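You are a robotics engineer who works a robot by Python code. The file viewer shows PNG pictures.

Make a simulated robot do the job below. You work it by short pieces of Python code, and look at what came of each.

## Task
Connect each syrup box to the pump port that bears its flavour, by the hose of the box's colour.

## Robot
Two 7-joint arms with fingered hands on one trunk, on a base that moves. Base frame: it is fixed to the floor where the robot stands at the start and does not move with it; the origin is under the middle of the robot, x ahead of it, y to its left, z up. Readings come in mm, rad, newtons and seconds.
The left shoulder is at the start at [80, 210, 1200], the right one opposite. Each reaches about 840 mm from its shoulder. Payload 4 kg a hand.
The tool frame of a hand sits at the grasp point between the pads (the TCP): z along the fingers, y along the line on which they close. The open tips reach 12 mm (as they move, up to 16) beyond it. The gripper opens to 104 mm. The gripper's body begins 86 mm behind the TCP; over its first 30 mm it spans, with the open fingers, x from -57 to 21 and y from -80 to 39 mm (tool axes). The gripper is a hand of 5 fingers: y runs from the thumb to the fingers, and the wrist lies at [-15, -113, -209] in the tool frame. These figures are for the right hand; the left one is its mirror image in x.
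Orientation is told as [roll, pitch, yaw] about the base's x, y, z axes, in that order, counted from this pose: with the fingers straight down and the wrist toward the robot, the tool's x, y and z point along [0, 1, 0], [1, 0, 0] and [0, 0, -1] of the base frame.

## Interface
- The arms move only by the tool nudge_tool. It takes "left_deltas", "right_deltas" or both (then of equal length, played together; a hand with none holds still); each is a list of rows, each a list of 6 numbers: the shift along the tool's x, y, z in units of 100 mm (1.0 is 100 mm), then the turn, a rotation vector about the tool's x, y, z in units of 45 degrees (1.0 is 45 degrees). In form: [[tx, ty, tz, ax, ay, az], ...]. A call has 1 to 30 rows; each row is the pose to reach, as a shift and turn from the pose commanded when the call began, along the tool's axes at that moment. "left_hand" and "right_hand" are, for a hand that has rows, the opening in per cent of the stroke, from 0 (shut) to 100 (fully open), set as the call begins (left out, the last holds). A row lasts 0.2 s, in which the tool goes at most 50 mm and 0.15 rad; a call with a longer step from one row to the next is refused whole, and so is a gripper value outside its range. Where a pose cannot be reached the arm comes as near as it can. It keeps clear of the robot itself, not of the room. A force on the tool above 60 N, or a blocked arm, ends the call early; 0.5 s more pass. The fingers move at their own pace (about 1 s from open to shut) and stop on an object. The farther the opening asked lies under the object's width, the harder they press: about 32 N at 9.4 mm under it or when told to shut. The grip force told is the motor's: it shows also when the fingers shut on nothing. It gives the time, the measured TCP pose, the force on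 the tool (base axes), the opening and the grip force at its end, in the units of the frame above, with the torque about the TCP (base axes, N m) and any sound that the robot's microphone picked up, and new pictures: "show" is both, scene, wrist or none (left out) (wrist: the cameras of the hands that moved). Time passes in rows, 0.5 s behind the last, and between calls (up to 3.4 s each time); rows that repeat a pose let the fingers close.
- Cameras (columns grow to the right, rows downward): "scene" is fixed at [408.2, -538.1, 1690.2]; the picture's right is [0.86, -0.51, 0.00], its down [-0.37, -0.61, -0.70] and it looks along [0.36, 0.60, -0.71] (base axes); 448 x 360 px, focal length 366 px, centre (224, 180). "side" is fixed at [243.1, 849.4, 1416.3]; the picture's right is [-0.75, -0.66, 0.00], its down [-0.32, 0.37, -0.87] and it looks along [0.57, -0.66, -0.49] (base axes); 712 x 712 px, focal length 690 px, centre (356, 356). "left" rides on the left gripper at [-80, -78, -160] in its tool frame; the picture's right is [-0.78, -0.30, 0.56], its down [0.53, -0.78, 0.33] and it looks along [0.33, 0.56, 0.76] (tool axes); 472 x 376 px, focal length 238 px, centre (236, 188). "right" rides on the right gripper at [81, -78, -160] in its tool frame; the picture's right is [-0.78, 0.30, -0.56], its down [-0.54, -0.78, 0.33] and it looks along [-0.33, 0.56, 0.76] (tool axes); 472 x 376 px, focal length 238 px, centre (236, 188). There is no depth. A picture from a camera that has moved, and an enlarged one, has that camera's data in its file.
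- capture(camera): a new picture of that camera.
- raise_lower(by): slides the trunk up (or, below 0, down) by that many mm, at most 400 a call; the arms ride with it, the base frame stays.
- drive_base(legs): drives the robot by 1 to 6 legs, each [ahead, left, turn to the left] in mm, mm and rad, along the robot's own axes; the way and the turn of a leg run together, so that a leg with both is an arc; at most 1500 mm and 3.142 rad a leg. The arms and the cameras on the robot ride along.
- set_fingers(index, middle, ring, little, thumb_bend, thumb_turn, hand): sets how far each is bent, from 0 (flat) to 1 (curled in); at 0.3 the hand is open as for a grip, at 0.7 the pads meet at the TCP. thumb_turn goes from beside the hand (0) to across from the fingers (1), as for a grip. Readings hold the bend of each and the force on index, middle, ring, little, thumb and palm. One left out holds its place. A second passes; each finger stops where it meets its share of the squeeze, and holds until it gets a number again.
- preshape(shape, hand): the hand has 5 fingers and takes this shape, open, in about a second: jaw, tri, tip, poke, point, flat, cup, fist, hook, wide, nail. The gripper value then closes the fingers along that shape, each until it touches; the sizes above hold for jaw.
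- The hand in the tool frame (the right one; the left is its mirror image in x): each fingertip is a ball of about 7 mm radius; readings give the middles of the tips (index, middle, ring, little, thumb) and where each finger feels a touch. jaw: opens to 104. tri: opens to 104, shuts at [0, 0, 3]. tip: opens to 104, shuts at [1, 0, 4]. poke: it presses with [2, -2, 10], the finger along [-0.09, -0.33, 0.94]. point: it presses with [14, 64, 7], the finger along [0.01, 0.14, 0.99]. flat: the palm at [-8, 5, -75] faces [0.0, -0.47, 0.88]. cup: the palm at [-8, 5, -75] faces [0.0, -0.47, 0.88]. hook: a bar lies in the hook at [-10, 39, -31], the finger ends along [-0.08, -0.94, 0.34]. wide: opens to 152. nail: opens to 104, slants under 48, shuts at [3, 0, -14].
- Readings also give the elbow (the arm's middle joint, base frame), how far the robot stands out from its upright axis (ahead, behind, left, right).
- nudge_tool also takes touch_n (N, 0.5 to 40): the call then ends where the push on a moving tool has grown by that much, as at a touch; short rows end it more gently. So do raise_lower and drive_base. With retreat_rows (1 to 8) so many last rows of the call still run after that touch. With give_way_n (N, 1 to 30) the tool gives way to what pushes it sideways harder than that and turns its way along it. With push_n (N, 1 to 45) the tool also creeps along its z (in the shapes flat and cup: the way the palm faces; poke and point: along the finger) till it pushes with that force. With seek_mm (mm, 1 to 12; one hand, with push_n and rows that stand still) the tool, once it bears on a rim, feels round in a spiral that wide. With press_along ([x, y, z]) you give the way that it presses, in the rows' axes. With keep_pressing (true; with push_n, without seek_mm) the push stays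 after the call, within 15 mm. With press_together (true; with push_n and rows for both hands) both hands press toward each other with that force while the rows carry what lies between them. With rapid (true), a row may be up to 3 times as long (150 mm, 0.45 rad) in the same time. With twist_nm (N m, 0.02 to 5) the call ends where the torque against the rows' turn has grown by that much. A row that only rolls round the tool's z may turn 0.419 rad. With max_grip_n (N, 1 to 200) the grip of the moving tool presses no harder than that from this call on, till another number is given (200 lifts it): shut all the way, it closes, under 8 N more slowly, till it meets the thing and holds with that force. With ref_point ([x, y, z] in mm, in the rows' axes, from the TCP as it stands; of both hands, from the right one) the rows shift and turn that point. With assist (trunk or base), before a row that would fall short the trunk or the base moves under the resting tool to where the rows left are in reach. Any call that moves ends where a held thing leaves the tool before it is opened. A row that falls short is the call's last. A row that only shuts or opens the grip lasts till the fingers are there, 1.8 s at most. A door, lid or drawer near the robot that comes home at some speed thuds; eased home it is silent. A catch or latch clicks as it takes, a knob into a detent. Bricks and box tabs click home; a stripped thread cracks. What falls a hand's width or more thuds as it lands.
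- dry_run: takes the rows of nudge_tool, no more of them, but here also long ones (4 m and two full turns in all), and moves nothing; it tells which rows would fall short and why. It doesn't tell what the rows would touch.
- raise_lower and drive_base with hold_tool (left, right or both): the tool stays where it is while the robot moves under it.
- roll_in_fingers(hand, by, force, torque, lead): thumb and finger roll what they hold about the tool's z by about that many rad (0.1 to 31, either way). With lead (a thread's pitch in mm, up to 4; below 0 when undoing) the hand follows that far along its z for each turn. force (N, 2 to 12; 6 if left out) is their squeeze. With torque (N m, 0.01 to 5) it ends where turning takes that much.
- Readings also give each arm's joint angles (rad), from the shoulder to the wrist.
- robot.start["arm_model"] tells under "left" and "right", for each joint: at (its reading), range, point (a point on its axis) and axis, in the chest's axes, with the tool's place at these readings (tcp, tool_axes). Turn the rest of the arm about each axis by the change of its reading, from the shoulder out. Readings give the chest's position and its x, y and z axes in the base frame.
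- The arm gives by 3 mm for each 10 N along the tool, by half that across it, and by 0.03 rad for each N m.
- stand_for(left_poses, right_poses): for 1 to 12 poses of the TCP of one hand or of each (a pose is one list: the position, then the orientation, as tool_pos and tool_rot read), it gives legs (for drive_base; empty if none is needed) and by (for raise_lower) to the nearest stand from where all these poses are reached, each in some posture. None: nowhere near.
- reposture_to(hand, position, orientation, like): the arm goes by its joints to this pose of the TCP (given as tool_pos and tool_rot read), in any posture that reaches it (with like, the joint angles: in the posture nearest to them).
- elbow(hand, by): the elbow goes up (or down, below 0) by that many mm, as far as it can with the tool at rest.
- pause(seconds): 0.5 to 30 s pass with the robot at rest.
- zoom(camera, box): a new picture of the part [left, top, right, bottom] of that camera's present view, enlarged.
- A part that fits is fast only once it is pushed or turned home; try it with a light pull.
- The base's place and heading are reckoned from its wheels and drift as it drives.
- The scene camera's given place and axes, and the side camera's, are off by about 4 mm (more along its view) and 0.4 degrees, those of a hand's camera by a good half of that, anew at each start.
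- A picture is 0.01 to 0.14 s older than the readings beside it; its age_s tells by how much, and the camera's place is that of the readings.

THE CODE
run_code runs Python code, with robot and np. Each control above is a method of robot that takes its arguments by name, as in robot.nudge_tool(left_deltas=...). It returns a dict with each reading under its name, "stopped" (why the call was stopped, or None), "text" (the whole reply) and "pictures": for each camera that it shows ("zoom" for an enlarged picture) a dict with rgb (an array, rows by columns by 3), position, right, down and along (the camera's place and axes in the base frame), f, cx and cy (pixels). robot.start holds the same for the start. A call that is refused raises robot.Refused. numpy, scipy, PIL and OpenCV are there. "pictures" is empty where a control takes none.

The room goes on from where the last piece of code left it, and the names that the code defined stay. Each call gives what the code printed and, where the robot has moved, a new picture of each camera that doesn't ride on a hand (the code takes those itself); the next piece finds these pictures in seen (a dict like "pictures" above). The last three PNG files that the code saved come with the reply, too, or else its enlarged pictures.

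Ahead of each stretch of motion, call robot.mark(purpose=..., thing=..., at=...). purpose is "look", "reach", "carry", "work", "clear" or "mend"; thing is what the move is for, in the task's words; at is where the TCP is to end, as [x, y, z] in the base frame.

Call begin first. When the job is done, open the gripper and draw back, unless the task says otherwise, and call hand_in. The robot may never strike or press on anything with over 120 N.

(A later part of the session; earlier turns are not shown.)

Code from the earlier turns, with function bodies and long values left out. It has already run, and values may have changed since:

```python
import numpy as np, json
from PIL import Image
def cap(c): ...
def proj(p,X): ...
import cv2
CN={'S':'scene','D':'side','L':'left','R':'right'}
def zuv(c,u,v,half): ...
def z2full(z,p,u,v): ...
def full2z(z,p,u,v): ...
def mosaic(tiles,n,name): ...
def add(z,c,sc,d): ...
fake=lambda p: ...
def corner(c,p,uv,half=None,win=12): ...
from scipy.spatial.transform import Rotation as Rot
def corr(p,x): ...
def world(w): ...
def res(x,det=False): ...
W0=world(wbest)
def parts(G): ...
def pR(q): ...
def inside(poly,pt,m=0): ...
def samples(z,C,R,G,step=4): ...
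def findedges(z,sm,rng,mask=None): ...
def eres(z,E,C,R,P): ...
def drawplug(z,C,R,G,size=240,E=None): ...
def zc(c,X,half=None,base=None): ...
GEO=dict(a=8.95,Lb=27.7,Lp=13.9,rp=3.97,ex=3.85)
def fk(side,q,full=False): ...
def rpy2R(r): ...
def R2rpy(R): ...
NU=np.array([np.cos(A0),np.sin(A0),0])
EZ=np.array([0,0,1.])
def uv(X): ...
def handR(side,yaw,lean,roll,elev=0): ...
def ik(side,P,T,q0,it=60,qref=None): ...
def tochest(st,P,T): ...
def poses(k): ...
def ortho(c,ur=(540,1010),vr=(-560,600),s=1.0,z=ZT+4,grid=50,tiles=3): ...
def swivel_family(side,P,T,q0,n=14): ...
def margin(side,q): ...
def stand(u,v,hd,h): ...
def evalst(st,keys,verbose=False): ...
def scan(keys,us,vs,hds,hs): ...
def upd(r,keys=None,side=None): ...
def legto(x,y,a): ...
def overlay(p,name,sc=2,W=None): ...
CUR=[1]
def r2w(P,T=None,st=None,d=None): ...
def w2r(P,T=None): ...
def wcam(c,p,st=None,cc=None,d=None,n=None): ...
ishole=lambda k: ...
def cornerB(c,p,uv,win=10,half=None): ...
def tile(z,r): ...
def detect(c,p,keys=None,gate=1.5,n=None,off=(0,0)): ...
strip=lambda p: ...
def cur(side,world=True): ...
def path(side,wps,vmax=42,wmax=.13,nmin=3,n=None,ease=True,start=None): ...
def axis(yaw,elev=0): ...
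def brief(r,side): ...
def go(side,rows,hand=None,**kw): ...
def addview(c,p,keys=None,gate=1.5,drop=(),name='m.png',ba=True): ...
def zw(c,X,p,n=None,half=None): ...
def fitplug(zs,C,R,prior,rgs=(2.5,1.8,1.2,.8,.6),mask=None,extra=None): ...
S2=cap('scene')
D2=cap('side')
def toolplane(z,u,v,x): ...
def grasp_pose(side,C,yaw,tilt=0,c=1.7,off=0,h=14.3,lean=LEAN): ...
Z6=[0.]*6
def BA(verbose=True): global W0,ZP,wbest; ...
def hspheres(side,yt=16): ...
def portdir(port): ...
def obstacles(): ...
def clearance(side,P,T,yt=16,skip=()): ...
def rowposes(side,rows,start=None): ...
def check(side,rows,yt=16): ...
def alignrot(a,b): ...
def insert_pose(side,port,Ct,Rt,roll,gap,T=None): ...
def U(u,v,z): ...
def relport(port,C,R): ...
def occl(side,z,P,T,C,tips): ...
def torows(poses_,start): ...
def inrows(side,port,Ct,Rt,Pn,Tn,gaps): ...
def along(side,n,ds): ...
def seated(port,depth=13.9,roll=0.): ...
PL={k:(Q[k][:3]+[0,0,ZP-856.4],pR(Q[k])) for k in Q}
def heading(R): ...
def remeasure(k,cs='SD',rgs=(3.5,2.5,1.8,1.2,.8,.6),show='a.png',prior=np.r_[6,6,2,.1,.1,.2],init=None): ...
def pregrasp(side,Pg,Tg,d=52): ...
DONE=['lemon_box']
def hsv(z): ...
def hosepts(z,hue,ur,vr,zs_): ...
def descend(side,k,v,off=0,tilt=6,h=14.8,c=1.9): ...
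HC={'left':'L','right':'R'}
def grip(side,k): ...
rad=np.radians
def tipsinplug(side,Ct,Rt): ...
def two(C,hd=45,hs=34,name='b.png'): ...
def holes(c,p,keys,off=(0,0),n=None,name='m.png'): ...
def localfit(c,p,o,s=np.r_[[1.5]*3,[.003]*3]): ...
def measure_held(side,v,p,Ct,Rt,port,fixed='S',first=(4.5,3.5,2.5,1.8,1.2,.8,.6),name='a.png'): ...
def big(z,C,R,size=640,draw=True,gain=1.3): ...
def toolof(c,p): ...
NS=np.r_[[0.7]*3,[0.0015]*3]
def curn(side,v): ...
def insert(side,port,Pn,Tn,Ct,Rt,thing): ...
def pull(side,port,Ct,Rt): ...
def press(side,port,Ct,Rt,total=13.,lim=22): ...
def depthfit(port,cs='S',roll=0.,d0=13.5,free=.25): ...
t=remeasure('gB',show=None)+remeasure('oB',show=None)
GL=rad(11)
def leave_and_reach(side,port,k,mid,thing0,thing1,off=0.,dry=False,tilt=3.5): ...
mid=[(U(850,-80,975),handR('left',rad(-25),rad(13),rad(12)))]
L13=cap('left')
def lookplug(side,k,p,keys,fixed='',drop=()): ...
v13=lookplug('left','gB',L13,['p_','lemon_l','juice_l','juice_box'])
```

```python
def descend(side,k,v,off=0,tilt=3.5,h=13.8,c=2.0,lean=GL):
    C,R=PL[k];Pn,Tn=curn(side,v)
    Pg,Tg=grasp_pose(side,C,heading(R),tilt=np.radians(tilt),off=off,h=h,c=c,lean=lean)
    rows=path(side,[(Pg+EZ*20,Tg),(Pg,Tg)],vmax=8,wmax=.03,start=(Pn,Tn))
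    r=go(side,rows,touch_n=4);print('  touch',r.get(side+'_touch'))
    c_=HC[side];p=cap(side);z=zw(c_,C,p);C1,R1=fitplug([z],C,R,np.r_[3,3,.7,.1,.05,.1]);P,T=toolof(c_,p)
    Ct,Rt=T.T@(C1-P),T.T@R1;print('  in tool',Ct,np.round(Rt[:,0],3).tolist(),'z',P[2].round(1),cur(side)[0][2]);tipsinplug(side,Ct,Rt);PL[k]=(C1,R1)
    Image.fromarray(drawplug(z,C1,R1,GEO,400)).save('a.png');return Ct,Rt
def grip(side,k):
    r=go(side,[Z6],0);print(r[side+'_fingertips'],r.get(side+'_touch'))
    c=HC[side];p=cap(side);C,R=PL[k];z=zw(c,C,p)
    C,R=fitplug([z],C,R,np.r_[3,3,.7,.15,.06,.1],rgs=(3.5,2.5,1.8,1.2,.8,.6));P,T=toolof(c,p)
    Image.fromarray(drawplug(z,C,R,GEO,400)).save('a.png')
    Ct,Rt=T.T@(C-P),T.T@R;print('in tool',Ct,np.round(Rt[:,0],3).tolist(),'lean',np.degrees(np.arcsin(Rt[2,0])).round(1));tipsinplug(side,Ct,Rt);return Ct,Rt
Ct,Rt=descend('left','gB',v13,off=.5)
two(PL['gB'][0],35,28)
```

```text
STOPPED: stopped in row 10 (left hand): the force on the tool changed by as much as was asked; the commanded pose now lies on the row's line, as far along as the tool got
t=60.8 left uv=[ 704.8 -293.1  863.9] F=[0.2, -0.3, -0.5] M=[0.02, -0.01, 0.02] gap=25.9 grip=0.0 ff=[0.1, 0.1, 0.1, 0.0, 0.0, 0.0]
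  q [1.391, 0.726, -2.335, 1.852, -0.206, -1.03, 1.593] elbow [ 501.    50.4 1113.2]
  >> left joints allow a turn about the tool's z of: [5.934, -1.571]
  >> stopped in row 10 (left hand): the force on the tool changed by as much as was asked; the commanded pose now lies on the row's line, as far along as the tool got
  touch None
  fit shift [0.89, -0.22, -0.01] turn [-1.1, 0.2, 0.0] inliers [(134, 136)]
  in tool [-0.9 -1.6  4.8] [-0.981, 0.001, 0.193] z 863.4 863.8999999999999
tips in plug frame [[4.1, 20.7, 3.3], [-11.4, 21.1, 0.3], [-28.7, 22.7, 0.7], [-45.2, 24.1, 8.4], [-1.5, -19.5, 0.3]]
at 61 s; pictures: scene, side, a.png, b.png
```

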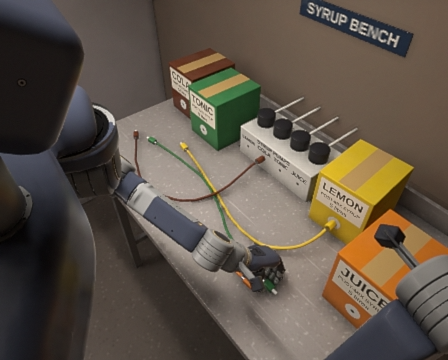

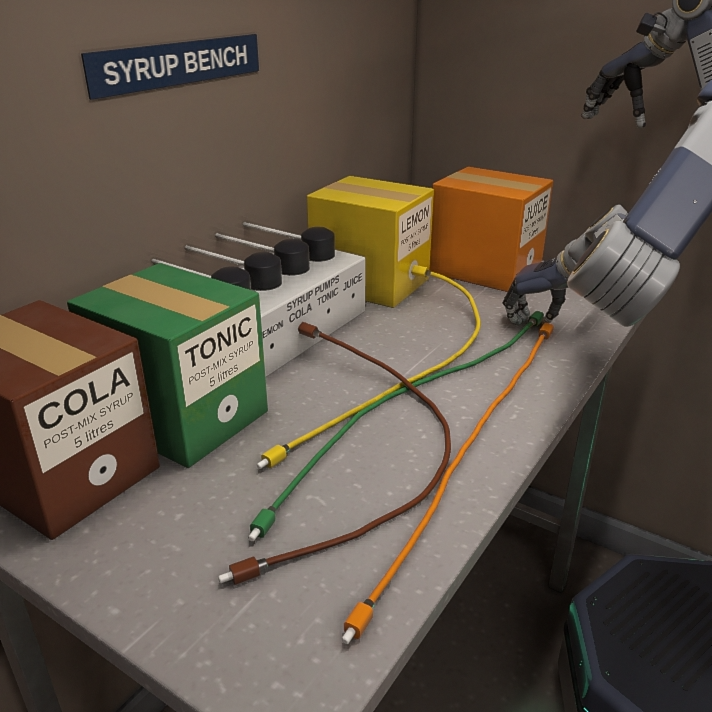

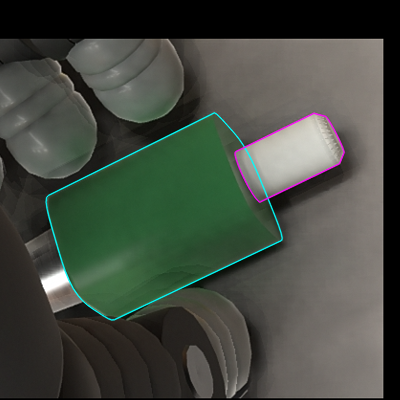

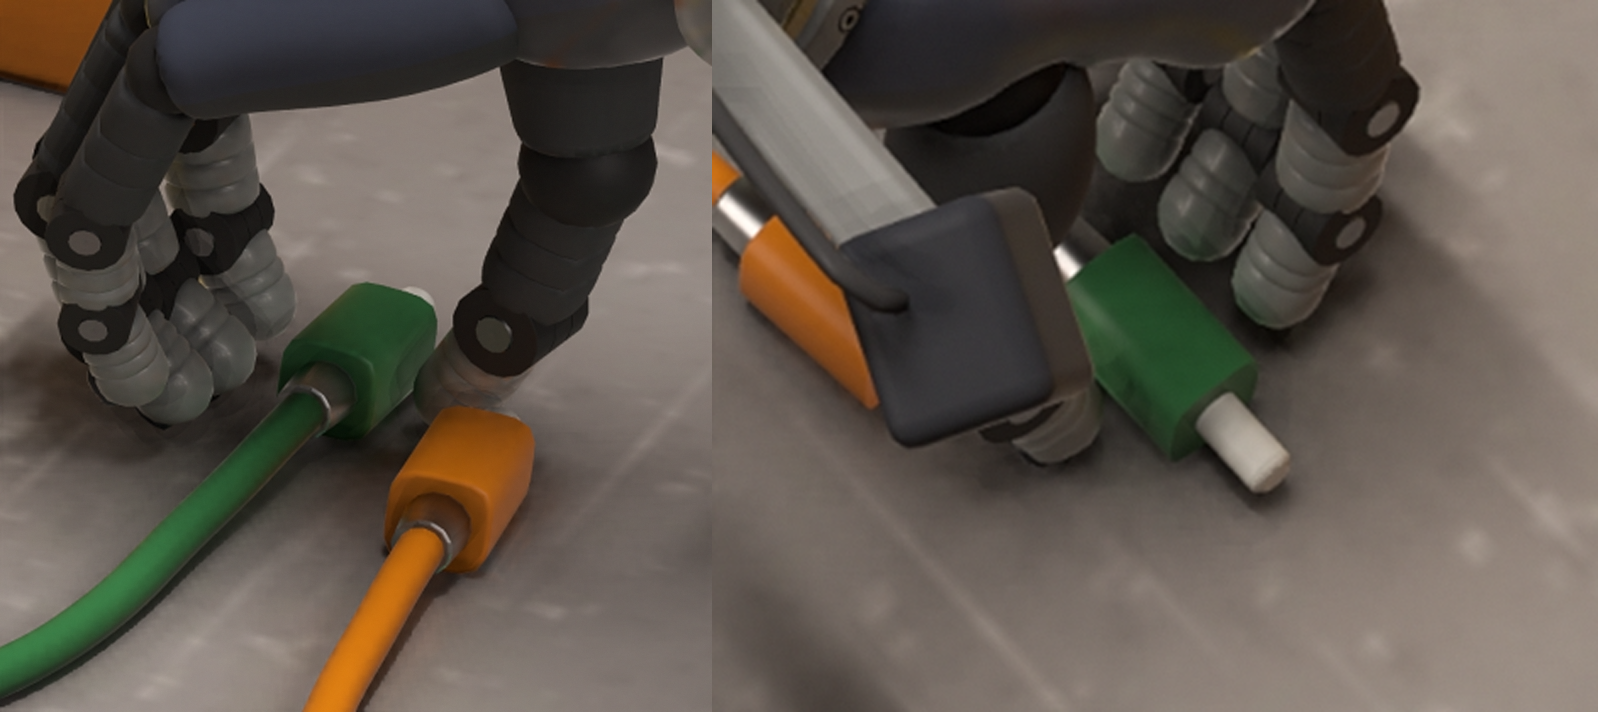

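```python
Ct,Rt=grip('left','gB')
P,T=cur('left');Pi,Ti=insert_pose('left','p_tonic',Ct,Rt,12,30)
wps=[(P+EZ*40,T),(U(755,-262,985),handR('left',rad(-38),GL,rad(5))),(U(845,-110,975),handR('left',rad(10),GL,rad(12))),(Pi-NU*25+EZ*16,Ti),(Pi,Ti)]
rows=path('left',wps);check('left',rows)
Ph,Th=insert_pose('left','p_tonic',Ct,Rt,12,-14);print('home',clearance('left',Ph,Th),clearance('left',Ph,Th,skip=range(4)))
def hoseclear(side,P,T,port,yt=21):
    S=hspheres(side,yt);X=S[:,:3]@T.T+P;n=axis(portdir(port))
    pts=[(W0[port]-n*d,12 if d<30 else 5) for d in np.arange(0,90,4)]
    return min((round(float(np.linalg.norm(X[i]-p)-S[i,3]-r_),1),i) for i in range(len(X)) for p,r_ in pts)
print(hoseclear('left',Ph,Th,'p_cola'))
```

```text
t=62.3 left uv=[ 704.7 -293.2  864.1] F=[-1.0, 0.5, 0.6] M=[-0.01, -0.01, -0.02] gap=10.6 grip=32.4 ff=[18.5, 9.1, 0.1, 0.1, 27.7, 0.0]
  q [1.391, 0.726, -2.337, 1.852, -0.208, -1.03, 1.595] elbow [ 501.    50.4 1113.2]
  >> left joints allow a turn about the tool's z of: [5.934, -1.571]
[[-4.2, 16.7, 4.1], [12.1, 14.6, 4.2], [28.4, 10.1, 1.1], [42.7, 9.7, -11.5], [-0.4, -10.9, 1.4]] [[-4.3, 12.1, 4.1], [10.6, 9.6, 3.2], None, None, [-0.5, -6.0, 2.9]]
  fit shift [-3.03, 1.36, -0.28] turn [0.6, 5.1, -4.4] inliers [(23, 40)]
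in tool [ 2.2 -0.2  4.8] [-0.958, -0.08, 0.275] lean 16.0
tips in plug frame [[4.6, 17.2, 3.1], [-10.8, 14.0, -1.6], [-26.9, 8.3, -3.4], [-44.1, 6.1, 4.7], [2.4, -10.7, 3.5]]
20 rows [(99.5, 'juice', 2), (99.5, 'juice', 2), (102.4, 'juice', 2), (106.1, 'juice', 1), (110.5, 'juice', 1), (114.3, 'juice', 0), (117.7, 'juice', 12), (116.1, 'juice', 13), (116.1, 'juice', 13), (119.7, 'juice', 14), (128.2, 'juice', 14), (136.8, 'lemon', 2), (134.0, 'lemon', 1), (130.6, 'lemon', 0), (118.6, 'lemon', 13), (115.8, 'lemon', 13), (101.2, 'pump', 0), (79.4, 'pump', 0), (55.6, 'pump', 0), (43.4, 'pump', 0)]
every row is in reach
left 
home (-0.6, 'pump', 0) (1.9, 'pump', 12)
(12.5, 5)
at 63 s; pictures: scene, side, a.png
```

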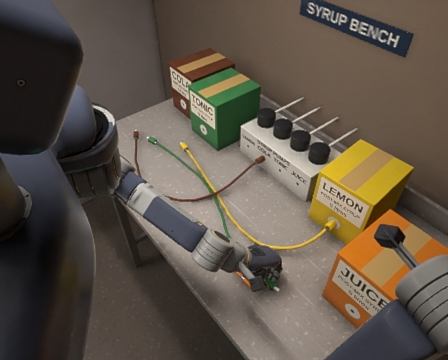

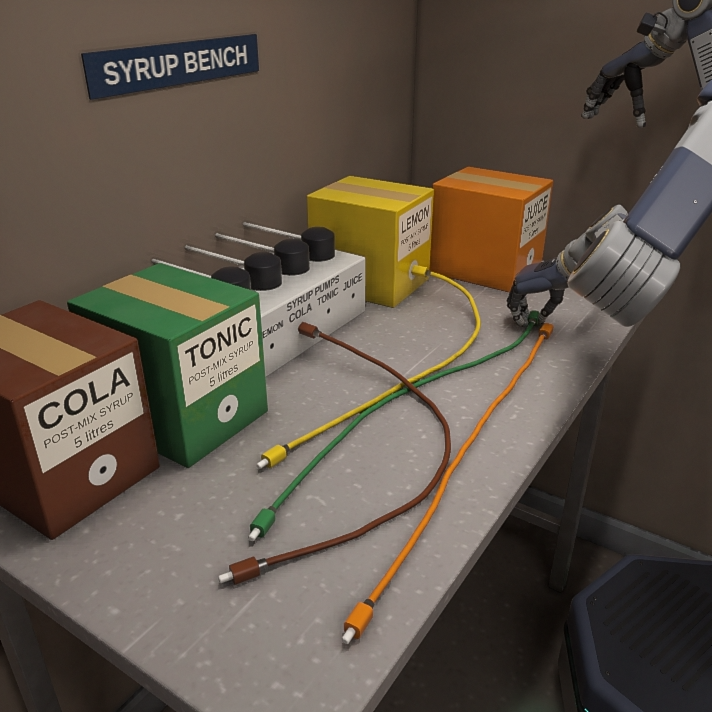

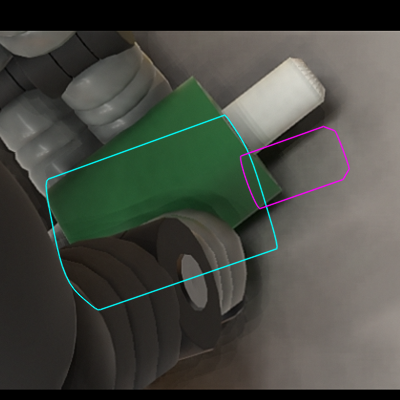

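```python
import io,contextlib
def score(z,C,R):
    ppm=z['f']/np.linalg.norm(C-z['position']);E=findedges(z,samples(z,C,R,GEO,step=1.0*ppm),max(.6*ppm,2.5))
    return int((np.abs(eres(z,E,C,R,parts(GEO))/ppm)<.3).sum())
def multifit(z,C,R,prior,yaws=(-14,-7,0,7,14),ys=(-3,0,3)):
    best=(-1,)
    for a in yaws:
        for y in ys:
            with contextlib.redirect_stdout(io.StringIO()):
                c,r_=fitplug([z],C+R[:,1]*y,R@Rot.from_euler('z',rad(a)).as_matrix(),prior,rgs=(2.5,1.8,1.2,.8,.6))
            s=score(z,c,r_)
            if s>best[0]:best=(s,c,r_)
            if best[0]>=100:break
        if best[0]>=100:break
    print('  best score',best[0]);return best[1],best[2]
def inhand(side,k):
    c=HC[side];p=cap(side);C,R=PL[k];z=zw(c,C,p)
    C,R=multifit(z,C,R,np.r_[3,3,.7,.15,.06,.1],yaws=(0,7,-7,14,-14),ys=(0,3,-3));P,T=toolof(c,p)
    Image.fromarray(big(z,C,R)).save('a.png')
    Ct,Rt=T.T@(C-P),T.T@R;print('in tool',Ct,np.round(Rt[:,0],3).tolist(),'lean',np.degrees(np.arcsin(Rt[2,0])).round(1));tipsinplug(side,Ct,Rt);return Ct,Rt
def grip(side,k):
    r=go(side,[Z6],0);print(r[side+'_fingertips'],r.get(side+'_touch'));return inhand(side,k)
Ct,Rt=inhand('left','gB');two(PL['gB'][0],30,25)
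Ph,Th=insert_pose('left','p_tonic',Ct,Rt,12,-14);print('home',clearance('left',Ph,Th),clearance('left',Ph,Th,skip=range(4)),hoseclear('left',Ph,Th,'p_cola'))
```

```text
best score 101
in tool [0.6 2.7 4.4] [-0.944, 0.248, 0.216] lean 12.5
tips in plug frame [[7.9, 11.9, 3.7], [-7.9, 14.5, 0.4], [-25.1, 14.4, -0.2], [-41.4, 16.3, 9.4], [-3.1, -13.6, 0.5]]
home (-6.0, 'pump', 1) (9.1, 'pump', 12) (9.5, 5)
at 63 s; pictures: a.png, b.png
```

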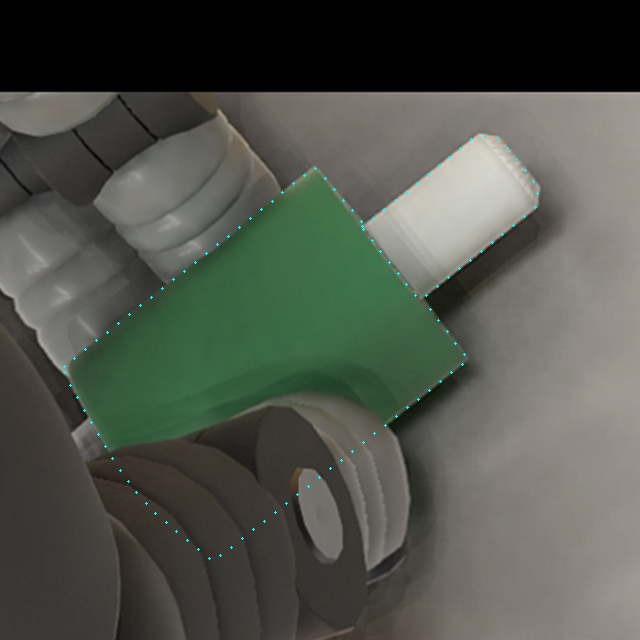

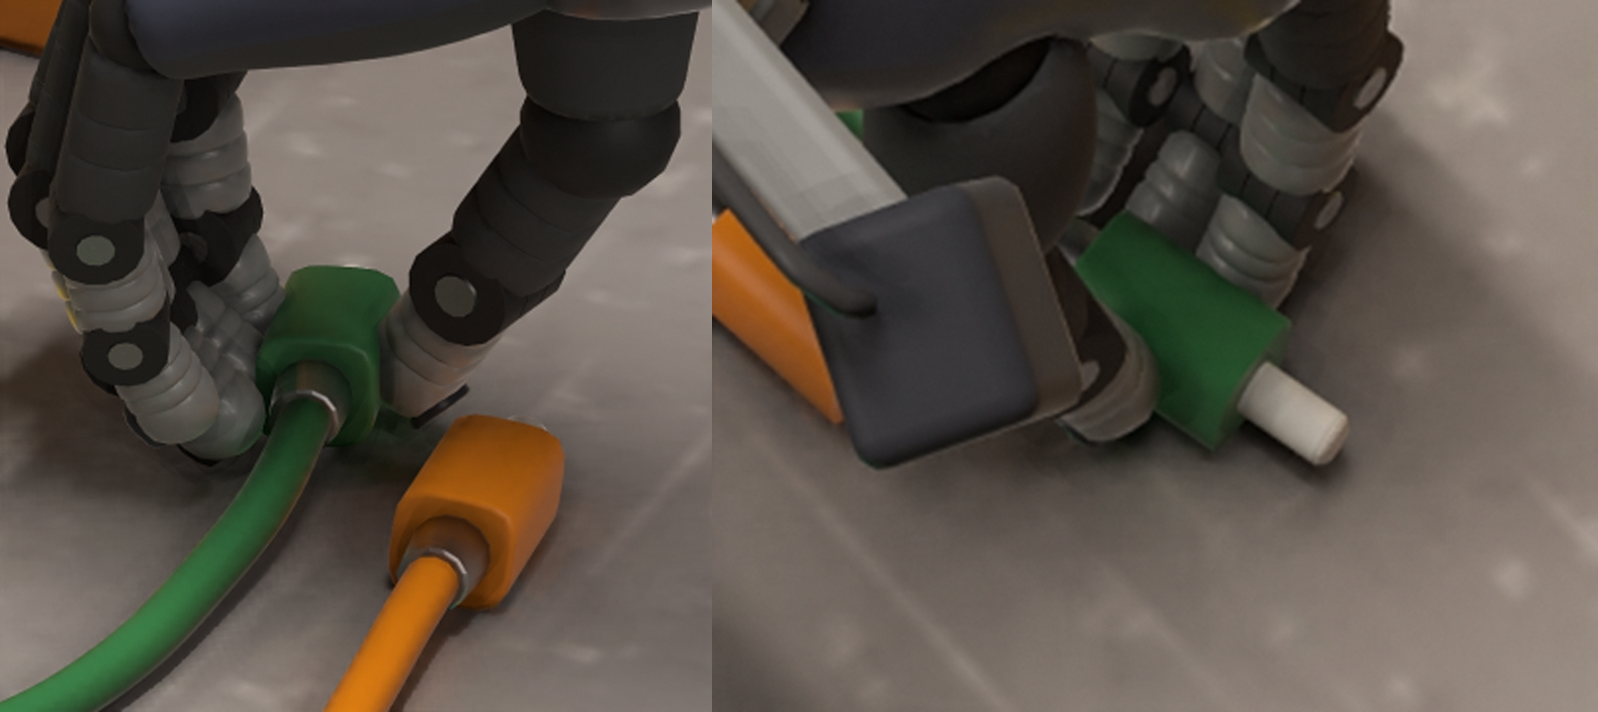

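```python
P,T=cur('left');Cg,Rg=P+T@Ct,T@Rt
Pq,Tq=toolof('L',cap('left'));Cg,Rg=Pq+Tq@Ct,Tq@Rt
Pg,Tg=grasp_pose('left',Cg,heading(Rg)-rad(2),tilt=rad(3.5),off=-2.2,h=14.2,c=2.2,lean=GL);Pg[2]=Pq[2]
print(Tq.T@(Pg-Pq),np.degrees(Rot.from_matrix(Tq.T@Tg).as_rotvec()))
robot.mark(purpose='mend',thing='green hose plug',at=w2r(Pg).round().tolist())
r=go('left',[Z6]+path('left',[(Pg,Tg)],n=3,start=(Pq,Tq)),22);print(r['left_fingertips'],r.get('left_touch'))
PL['gB']=(Cg,Rg@Rot.from_euler('z',rad(-4)).as_matrix())
Ct,Rt=inhand('left','gB')
```

```text
[ 1.4  0.3 -0.3] [ -2.6   0.7 -12.1]
t=64.3 left uv=[ 705.4 -292.   863.9] F=[-0.1, 1.1, 1.1] M=[0.01, 0.03, -0.06] gap=22.4 grip=0.1 ff=[0.0, 0.1, 0.0, 0.0, 1.3, 0.0]
  q [1.424, 0.59, -2.334, 1.834, -0.311, -1.211, 1.696] elbow [ 480.6   23.8 1088.2]
  >> left joints allow a turn about the tool's z of: [6.109, -1.571]
[[-5.8, 18.8, 3.4], [11.7, 18.3, 3.5], [28.0, 19.2, -0.3], [43.2, 20.8, -11.1], [0.0, -19.7, 2.7]] [None, None, None, None, [5.8, -20.4, 11.1]]
  best score 136
in tool [-3.6 -0.6  5.2] [-0.968, -0.172, 0.182] lean 10.5
tips in plug frame [[-1.5, 19.3, 3.3], [-18.4, 16.0, -0.2], [-35.0, 14.0, 0.4], [-52.0, 12.2, 8.1], [-0.7, -19.6, 0.7]]
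at 64 s; pictures: scene, side, a.png
```

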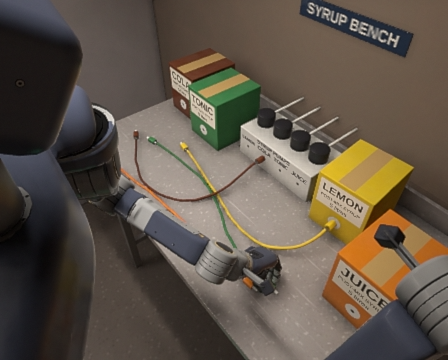

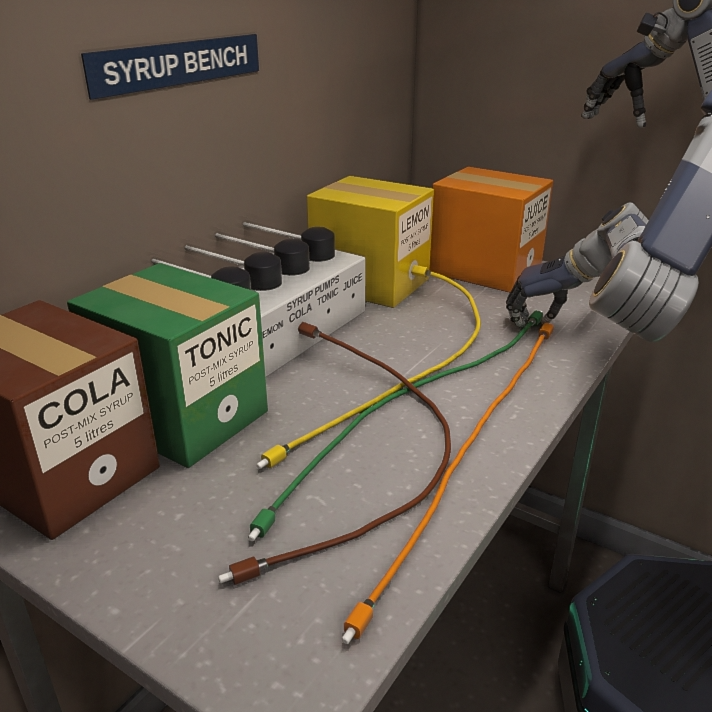

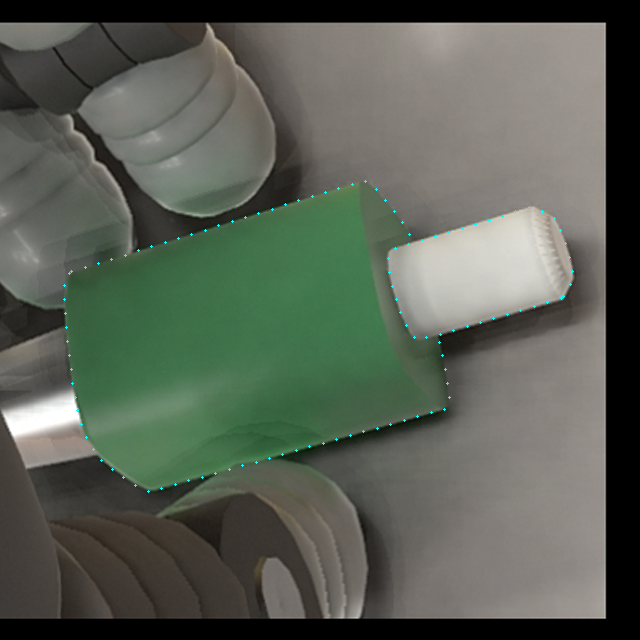

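```python
Pq,Tq=toolof('L',cap('left'));Cg,Rg=Pq+Tq@Ct,Tq@Rt
Tg=handR('left',heading(Rg)+rad(4),GL,-rad(3));Pg=Cg-Tg@[-0.8,1.3,5.4]
print(Tq.T@(Pg-Pq),Pg-Pq,np.degrees(Rot.from_matrix(Tq.T@Tg).as_rotvec()))
r=go('left',path('left',[(Pg,Tg)],n=2,start=(Pq,Tq)));PL['gB']=(Cg,Rg)
Ct,Rt=inhand('left','gB')
if abs(Ct[0]+.8)<1.3 and 0<Ct[1]<2.8:
    Ct,Rt=grip('left','gB')
    Ph,Th=insert_pose('left','p_tonic',Ct,Rt,12,-14);print('home',clearance('left',Ph,Th),clearance('left',Ph,Th,skip=range(4)),hoseclear('left',Ph,Th,'p_cola'))
```

```text
[-2.7 -1.7 -0.2] [-0.8 -3.   0.6] [ 1.5 -0.2  5.7]
t=65.0 left uv=[ 703.1 -294.2  864.3] F=[-0.5, 0.7, 1.1] M=[-0.03, 0.05, -0.01] gap=22.5 grip=0.0 ff=[0.1, 0.5, 0.0, 0.1, 0.7, 0.1]
  q [1.41, 0.648, -2.334, 1.843, -0.264, -1.127, 1.646] elbow [ 489.    36.3 1094.1]
  >> left joints allow a turn about the tool's z of: [6.109, -1.571]
  best score 136
in tool [-0.9  0.6  4.4] [-0.979, -0.073, 0.191] lean 11.0
tips in plug frame [[3.3, 18.4, 2.7], [-13.8, 16.8, -0.8], [-30.5, 16.5, -0.2], [-47.6, 16.5, 7.5], [0.8, -19.6, 0.1]]
t=65.7 left uv=[ 703.2 -294.   864.5] F=[0.4, 0.6, 1.9] M=[-0.02, 0.02, -0.04] gap=13.9 grip=32.0 ff=[3.9, 1.0, 0.0, 0.0, 5.5, 0.1]
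  q [1.41, 0.649, -2.335, 1.843, -0.264, -1.127, 1.646] elbow [ 489.    36.3 1094.1]
  >> left joints allow a turn about the tool's z of: [6.109, -1.571]
[[-6.2, 12.0, 4.3], [10.7, 13.9, 4.1], [28.2, 11.2, -0.4], [42.8, 11.0, -11.7], [0.3, -15.6, 2.9]] [[-5.5, 7.8, 4.0], [11.2, 8.2, 3.9], None, None, [-1.1, -11.1, 3.0]]
  best score 110
in tool [-1.  -1.5  4. ] [-0.983, -0.042, 0.178] lean 10.3
tips in plug frame [[4.6, 13.7, 0.9], [-12.1, 15.0, -1.9], [-30.0, 11.5, -0.6], [-46.4, 10.4, 7.9], [-0.9, -14.2, 0.5]]
home (1.6, 'pump', 0) (5.3, 'pump', 12) (10.6, 5)
at 66 s; pictures: scene, side, a.png
```

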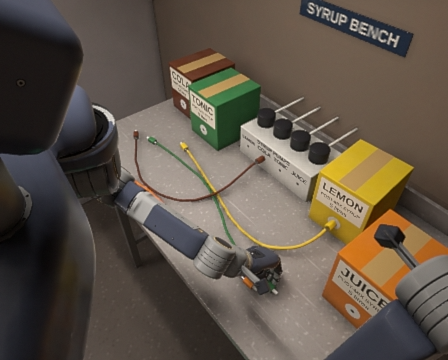

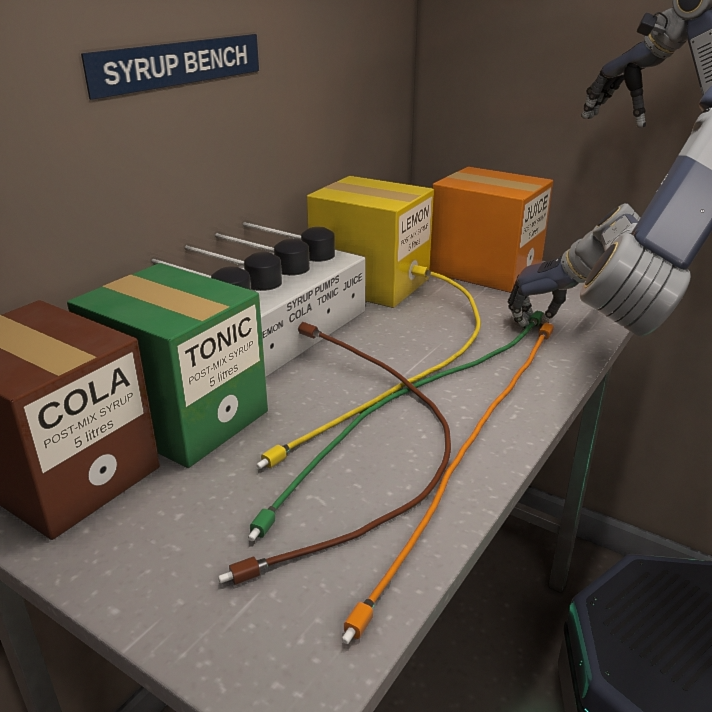

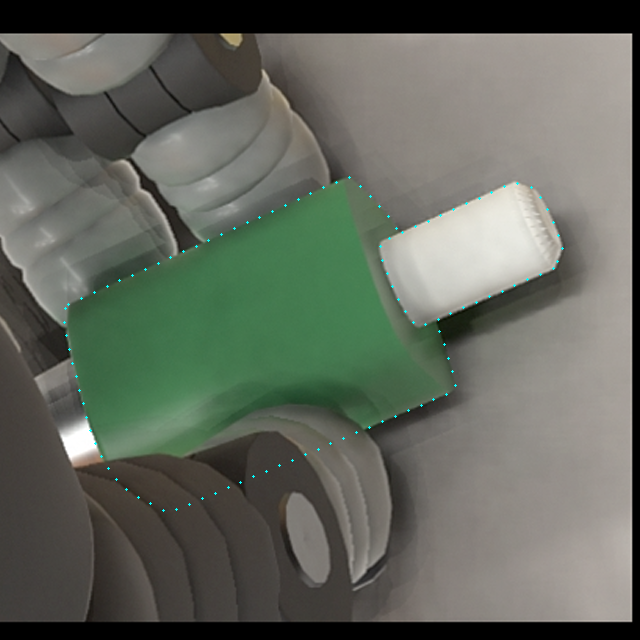

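```python
Ct,Rt=inhand('left','gB')
P,T=cur('left');Pi,Ti=insert_pose('left','p_tonic',Ct,Rt,14,30)
wps=[(P+EZ*40,T),(U(755,-262,985),handR('left',rad(-38),GL,rad(5))),(U(845,-110,975),handR('left',rad(10),GL,rad(12))),(Pi-NU*25+EZ*16,Ti),(Pi,Ti)]
rows=path('left',wps);check('left',rows)
if abs(Rt[1,0])<.14:
    robot.mark(purpose='carry',thing='green hose plug to the TONIC pump port',at=w2r(insert_pose('left','p_tonic',Ct,Rt,14,-14)[0]).round().tolist())
    r=go('left',rows);print(r['left_fingertips'],r.get('left_touch'))
    L14=cap('left');overlay(wcam('L',L14),'a.png')
    P,T=cur('left');two(P+T@Ct)
```

```text
best score 110
in tool [-1.  -1.5  4. ] [-0.983, -0.042, 0.177] lean 10.2
tips in plug frame [[4.6, 13.7, 0.9], [-12.1, 15.0, -1.8], [-30.0, 11.5, -0.6], [-46.4, 10.4, 7.9], [-0.9, -14.2, 0.5]]
19 rows [(102.7, 'juice', 2), (102.7, 'juice', 2), (105.5, 'juice', 1), (109.3, 'juice', 1), (113.3, 'juice', 0), (117.5, 'juice', 12), (115.9, 'juice', 13), (116.3, 'juice', 13), (120.2, 'juice', 14), (128.5, 'juice', 14), (136.7, 'lemon', 2), (133.8, 'lemon', 1), (130.4, 'lemon', 0), (118.6, 'lemon', 13), (115.8, 'lemon', 13), (102.6, 'pump', 0), (81.7, 'pump', 0), (58.0, 'pump', 0), (45.6, 'pump', 0)]
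every row is in reach
left 
t=70.2 left uv=[926.1 -41.7 901.3] F=[1.0, -0.2, -0.4] M=[-0.01, 0.0, 0.05] gap=7.1 grip=32.3 ff=[19.9, 8.7, 0.4, 0.1, 30.6, 0.0]
  q [0.677, 0.703, -0.557, 1.018, -0.073, -1.553, 1.787] elbow [ 579.9  -68.9 1090.4]
  >> left joints allow a turn about the tool's z of: [2.967, -0.873]
[[-6.5, 13.5, 5.1], [12.4, 12.0, 3.9], [26.9, 5.7, 0.2], [42.5, 7.5, -12.1], [-3.3, -13.4, 1.5]] [[-5.6, 9.5, 5.2], [10.1, 8.4, 4.4], [22.2, 2.9, 0.8], None, [-2.3, -8.4, 2.9]]
at 70 s; pictures: scene, side, a.png, b.png
```

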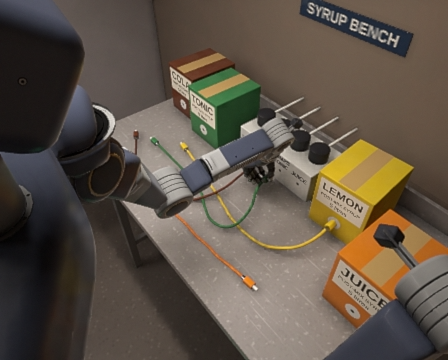

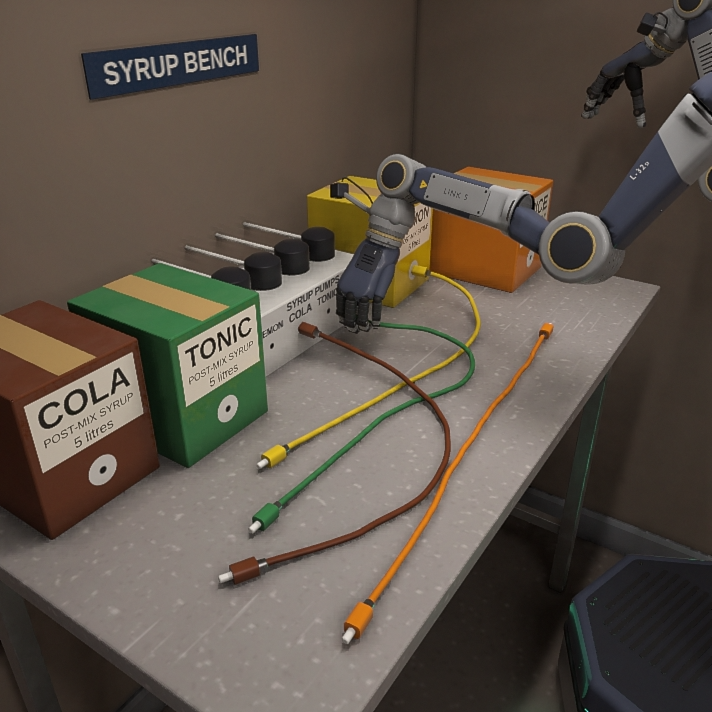

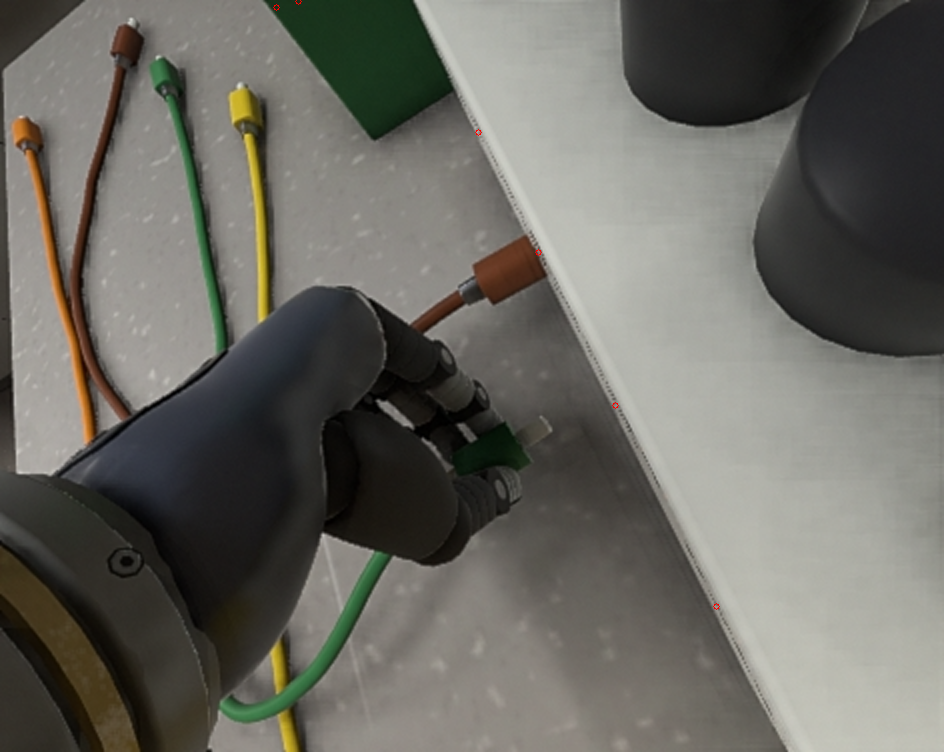

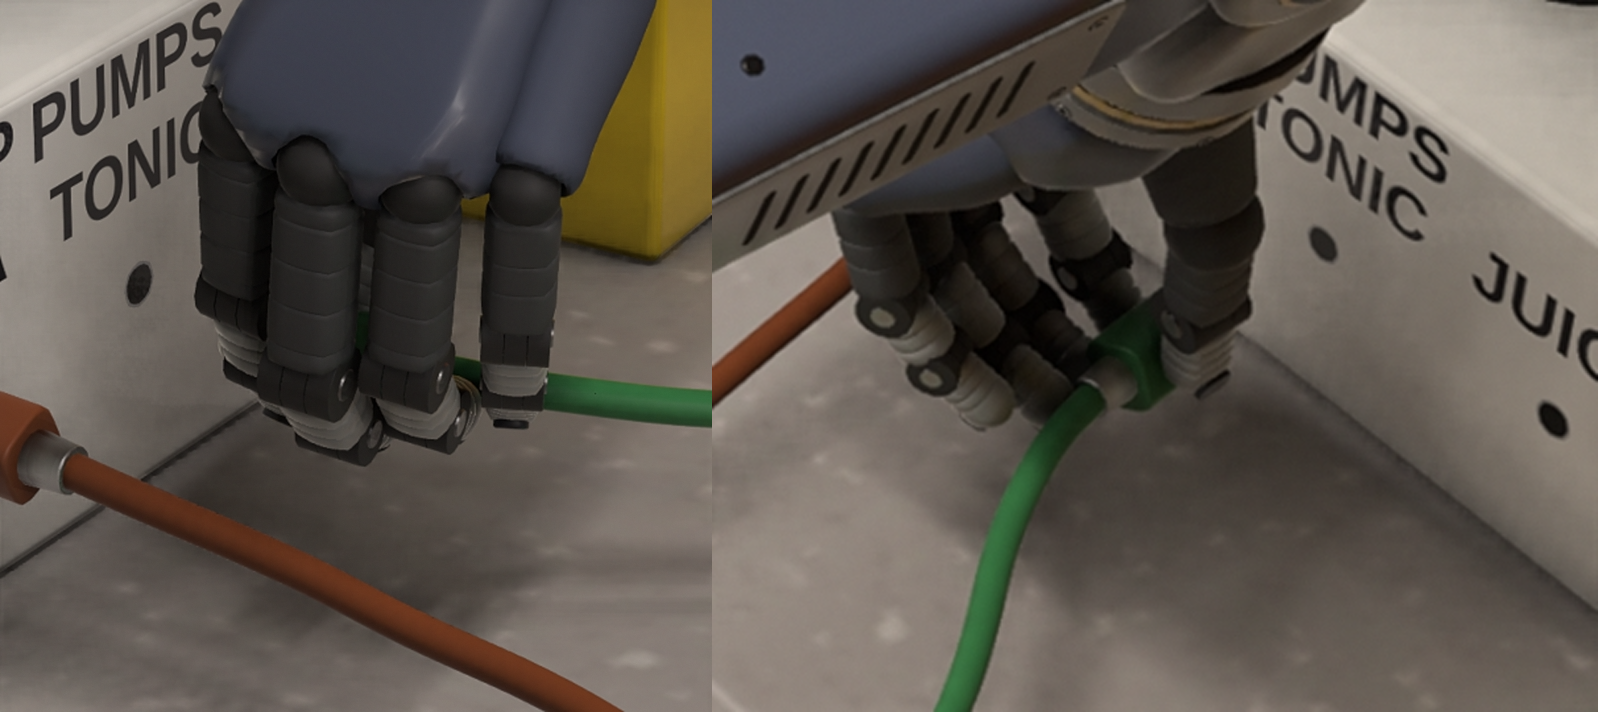

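```python
def view0(c,p): return dict(c=c,p=strip(p),st=CUR[0],obs={},n=np.zeros(6))
def measure_held(side,v,p,Ct,Rt,port,fixed='S',multi=False,name='a.png'):
    Pn,Tn=curn(side,v);C,R=Pn+Tn@Ct,Tn@Rt
    zs=[zw(v['c'],C+R[:,0]*5,p,v['n'])]+[zw(c,C,{'S':S2,'D':D2}[c],half={'S':28,'D':45}[c]) for c in fixed]
    if multi: C1,R1=multifit(zs[0],C,R,np.r_[3,3,1,.15,.1,.15],yaws=(0,6,12,-6,-12),ys=(0,2,-2))
    else: C1,R1=fitplug(zs[:1],C,R,np.r_[3,3,1,.15,.1,.15],rgs=(1.8,1.2,.8,.6))
    relport(port,C1,R1)
    if fixed:
        C1,R1=fitplug(zs,C1,R1,np.r_[3,3,3,.15,.1,.1],rgs=(1.5,1.2,.8,.6,.6));relport(port,C1,R1)
    mosaic([big(z,C1,R1,560) for z in zs],len(zs),name)
    Ct,Rt=Tn.T@(C1-Pn),Tn.T@R1;print('  in tool',Ct,np.round(Rt[:,0],3).tolist());tipsinplug(side,Ct,Rt)
    return Pn,Tn,Ct,Rt
Pn,Tn,Ct2,Rt2=measure_held('left',view0('L',L14),L14,Ct,Rt,'p_tonic',multi=True)
Ph,Th=insert_pose('left','p_tonic',Ct2,Rt2,0,-14,T=Tn);print('home',clearance('left',Ph,Th,13.5),hoseclear('left',Ph,Th,'p_cola'))
```

```text
best score 100
  tip vs p_tonic: depth -27.24 left 5.37 up -3.89 | yaw 9.1 elev -3.3
  fit shift [0.07, -0.36, 0.42] turn [-2.4, 0.7, 0.7] inliers [(101, 102), (37, 44)]
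  tip vs p_tonic: depth -27.17 left 5.38 up -3.84 | yaw 9.5 elev -4.3
  in tool [-2.2 -0.1  3.4] [-0.968, 0.135, 0.211]
tips in plug frame [[6.3, 12.8, 1.5], [-12.4, 14.3, -1.1], [-28.1, 10.0, -1.3], [-45.6, 12.6, 8.0], [-1.2, -13.5, -0.4]]
home (-1.1, 'pump', 1) (5.8, 5)
at 70 s; pictures: a.png
```

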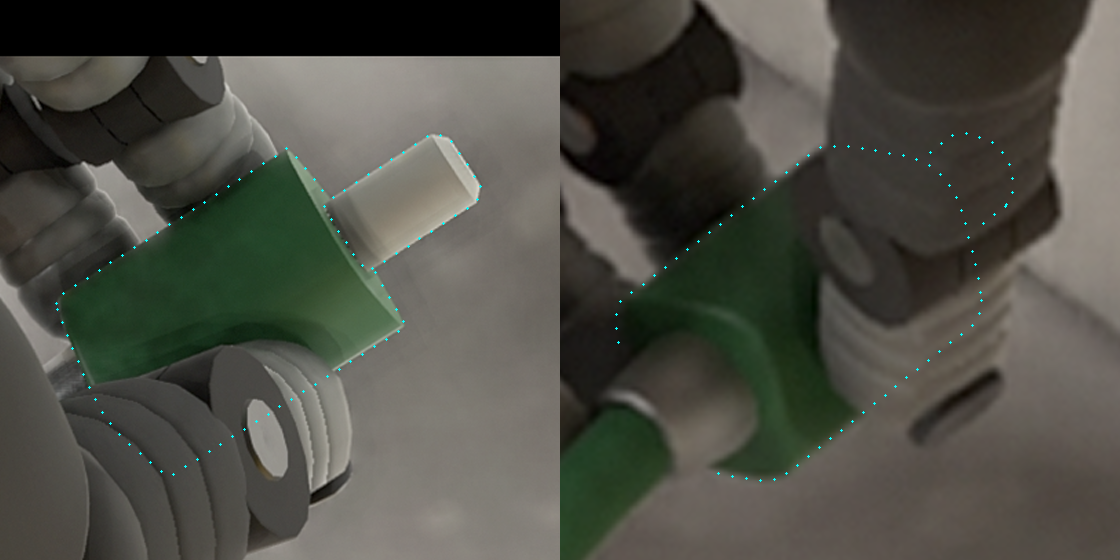

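```python
Ct,Rt=Ct2,Rt2
def lineup(side,port,Pn,Tn,Ct,Rt,gap):
    Pi,Ti=insert_pose(side,port,Ct,Rt,0,gap,T=Tn)
    r=go(side,path(side,[(Pi,Ti)],vmax=14,wmax=.07,start=(Pn,Tn)));print(r[side+'_fingertips'])
    return cap(side)
def slits(c,p,keys,name='m.png'):
    q=wcam(c,p);tl=[];zz={}
    for k in keys:
        u=proj(q,W0[k]);z=zuv(CN[c],*u,25);zz[k]=z;w=full2z(z,p,*u);im=z['rgb'].copy();cv2.circle(im,(int(w[0]),int(w[1])),3,(255,0,0),1);tl.append(im);print(k,w)
    mosaic(tl,len(tl),name);return zz
L15=lineup('left','p_tonic',Pn,Tn,Ct,Rt,15)
zz=slits('L',L15,['p_lemon','p_tonic','p_juice'])
```

```text
t=72.0 left uv=[937.9 -42.8 904.4] F=[0.0, 0.3, -0.2] M=[-0.01, -0.01, 0.01] gap=7.0 grip=32.2 ff=[19.9, 8.7, 0.3, 0.1, 30.7, 0.1]
  q [0.731, 0.656, -0.579, 1.093, -0.066, -1.431, 1.641] elbow [ 568.1  -63.2 1078.8]
  >> left joints allow a turn about the tool's z of: [2.793, -1.047]
[[-6.5, 13.5, 5.1], [12.4, 12.0, 3.9], [26.9, 5.7, 0.2], [42.5, 7.5, -12.1], [-3.3, -13.4, 1.5]]
p_lemon [240.  190.1]
p_tonic [236.7 189.4]
p_juice [231.5 190.2]
at 72 s; pictures: scene, side, m.png
```

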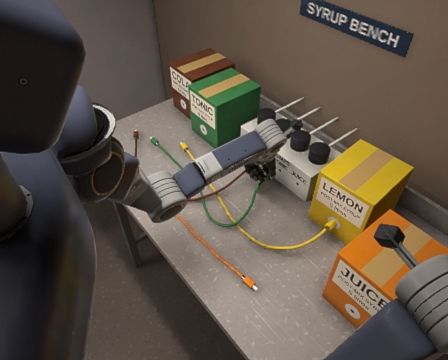

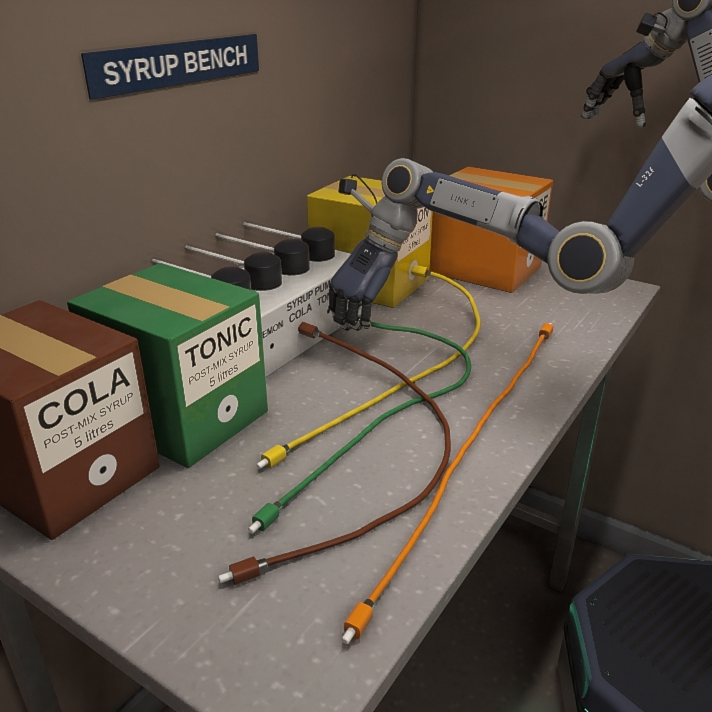

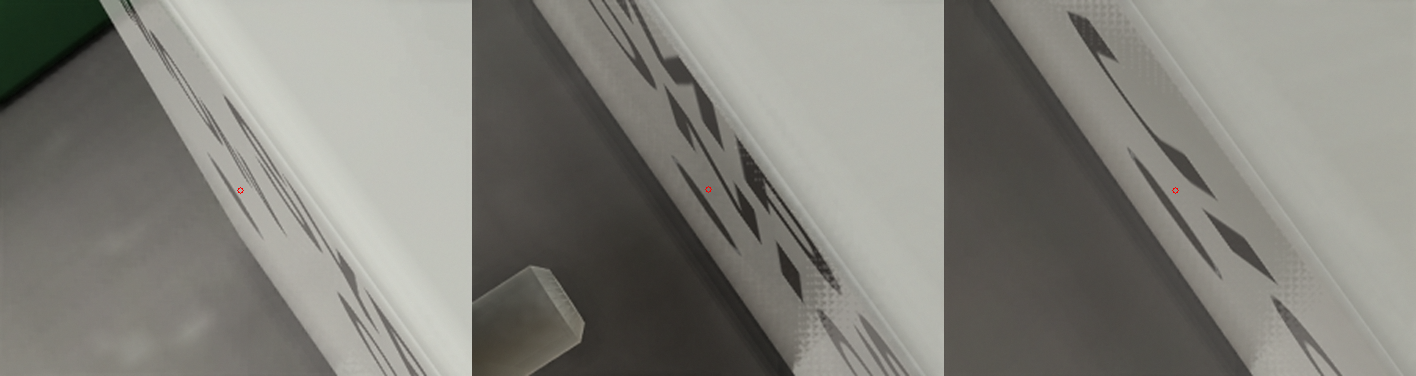

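```python
o={k:z2full(zz[k],L15,*w) for k,w in{'p_lemon':(235.5,195.5),'p_tonic':(233.5,204),'p_juice':(231,212.5)}.items()}
v15=localfit('L',L15,o)
Pn,Tn,Ct2,Rt2=measure_held('left',v15,L15,Ct,Rt,'p_tonic')
```

```text
local n [0.42, -1.17, 1.11, -0.0, 0.02, -0.07] res px [-0.01, 0.02, 0.03, -0.03, -0.01, 0.01]
  fit shift [0.0, 0.29, -0.23] turn [2.1, -0.6, -0.5] inliers [(104, 105)]
  tip vs p_tonic: depth -14.55 left -0.50 up 1.69 | yaw -0.5 elev 0.7
  fit shift [-0.04, 0.2, -0.38] turn [-2.2, -0.3, -0.0] inliers [(104, 105), (40, 44)]
  tip vs p_tonic: depth -14.58 left -0.42 up 1.41 | yaw -0.4 elev 1.0
  in tool [-2.   0.3  4. ] [-0.973, 0.128, 0.193]
tips in plug frame [[6.3, 12.3, 2.1], [-12.5, 13.7, -0.2], [-28.2, 9.3, -0.2], [-45.5, 11.6, 9.4], [-1.0, -14.0, 0.2]]
at 72 s; pictures: a.png
```

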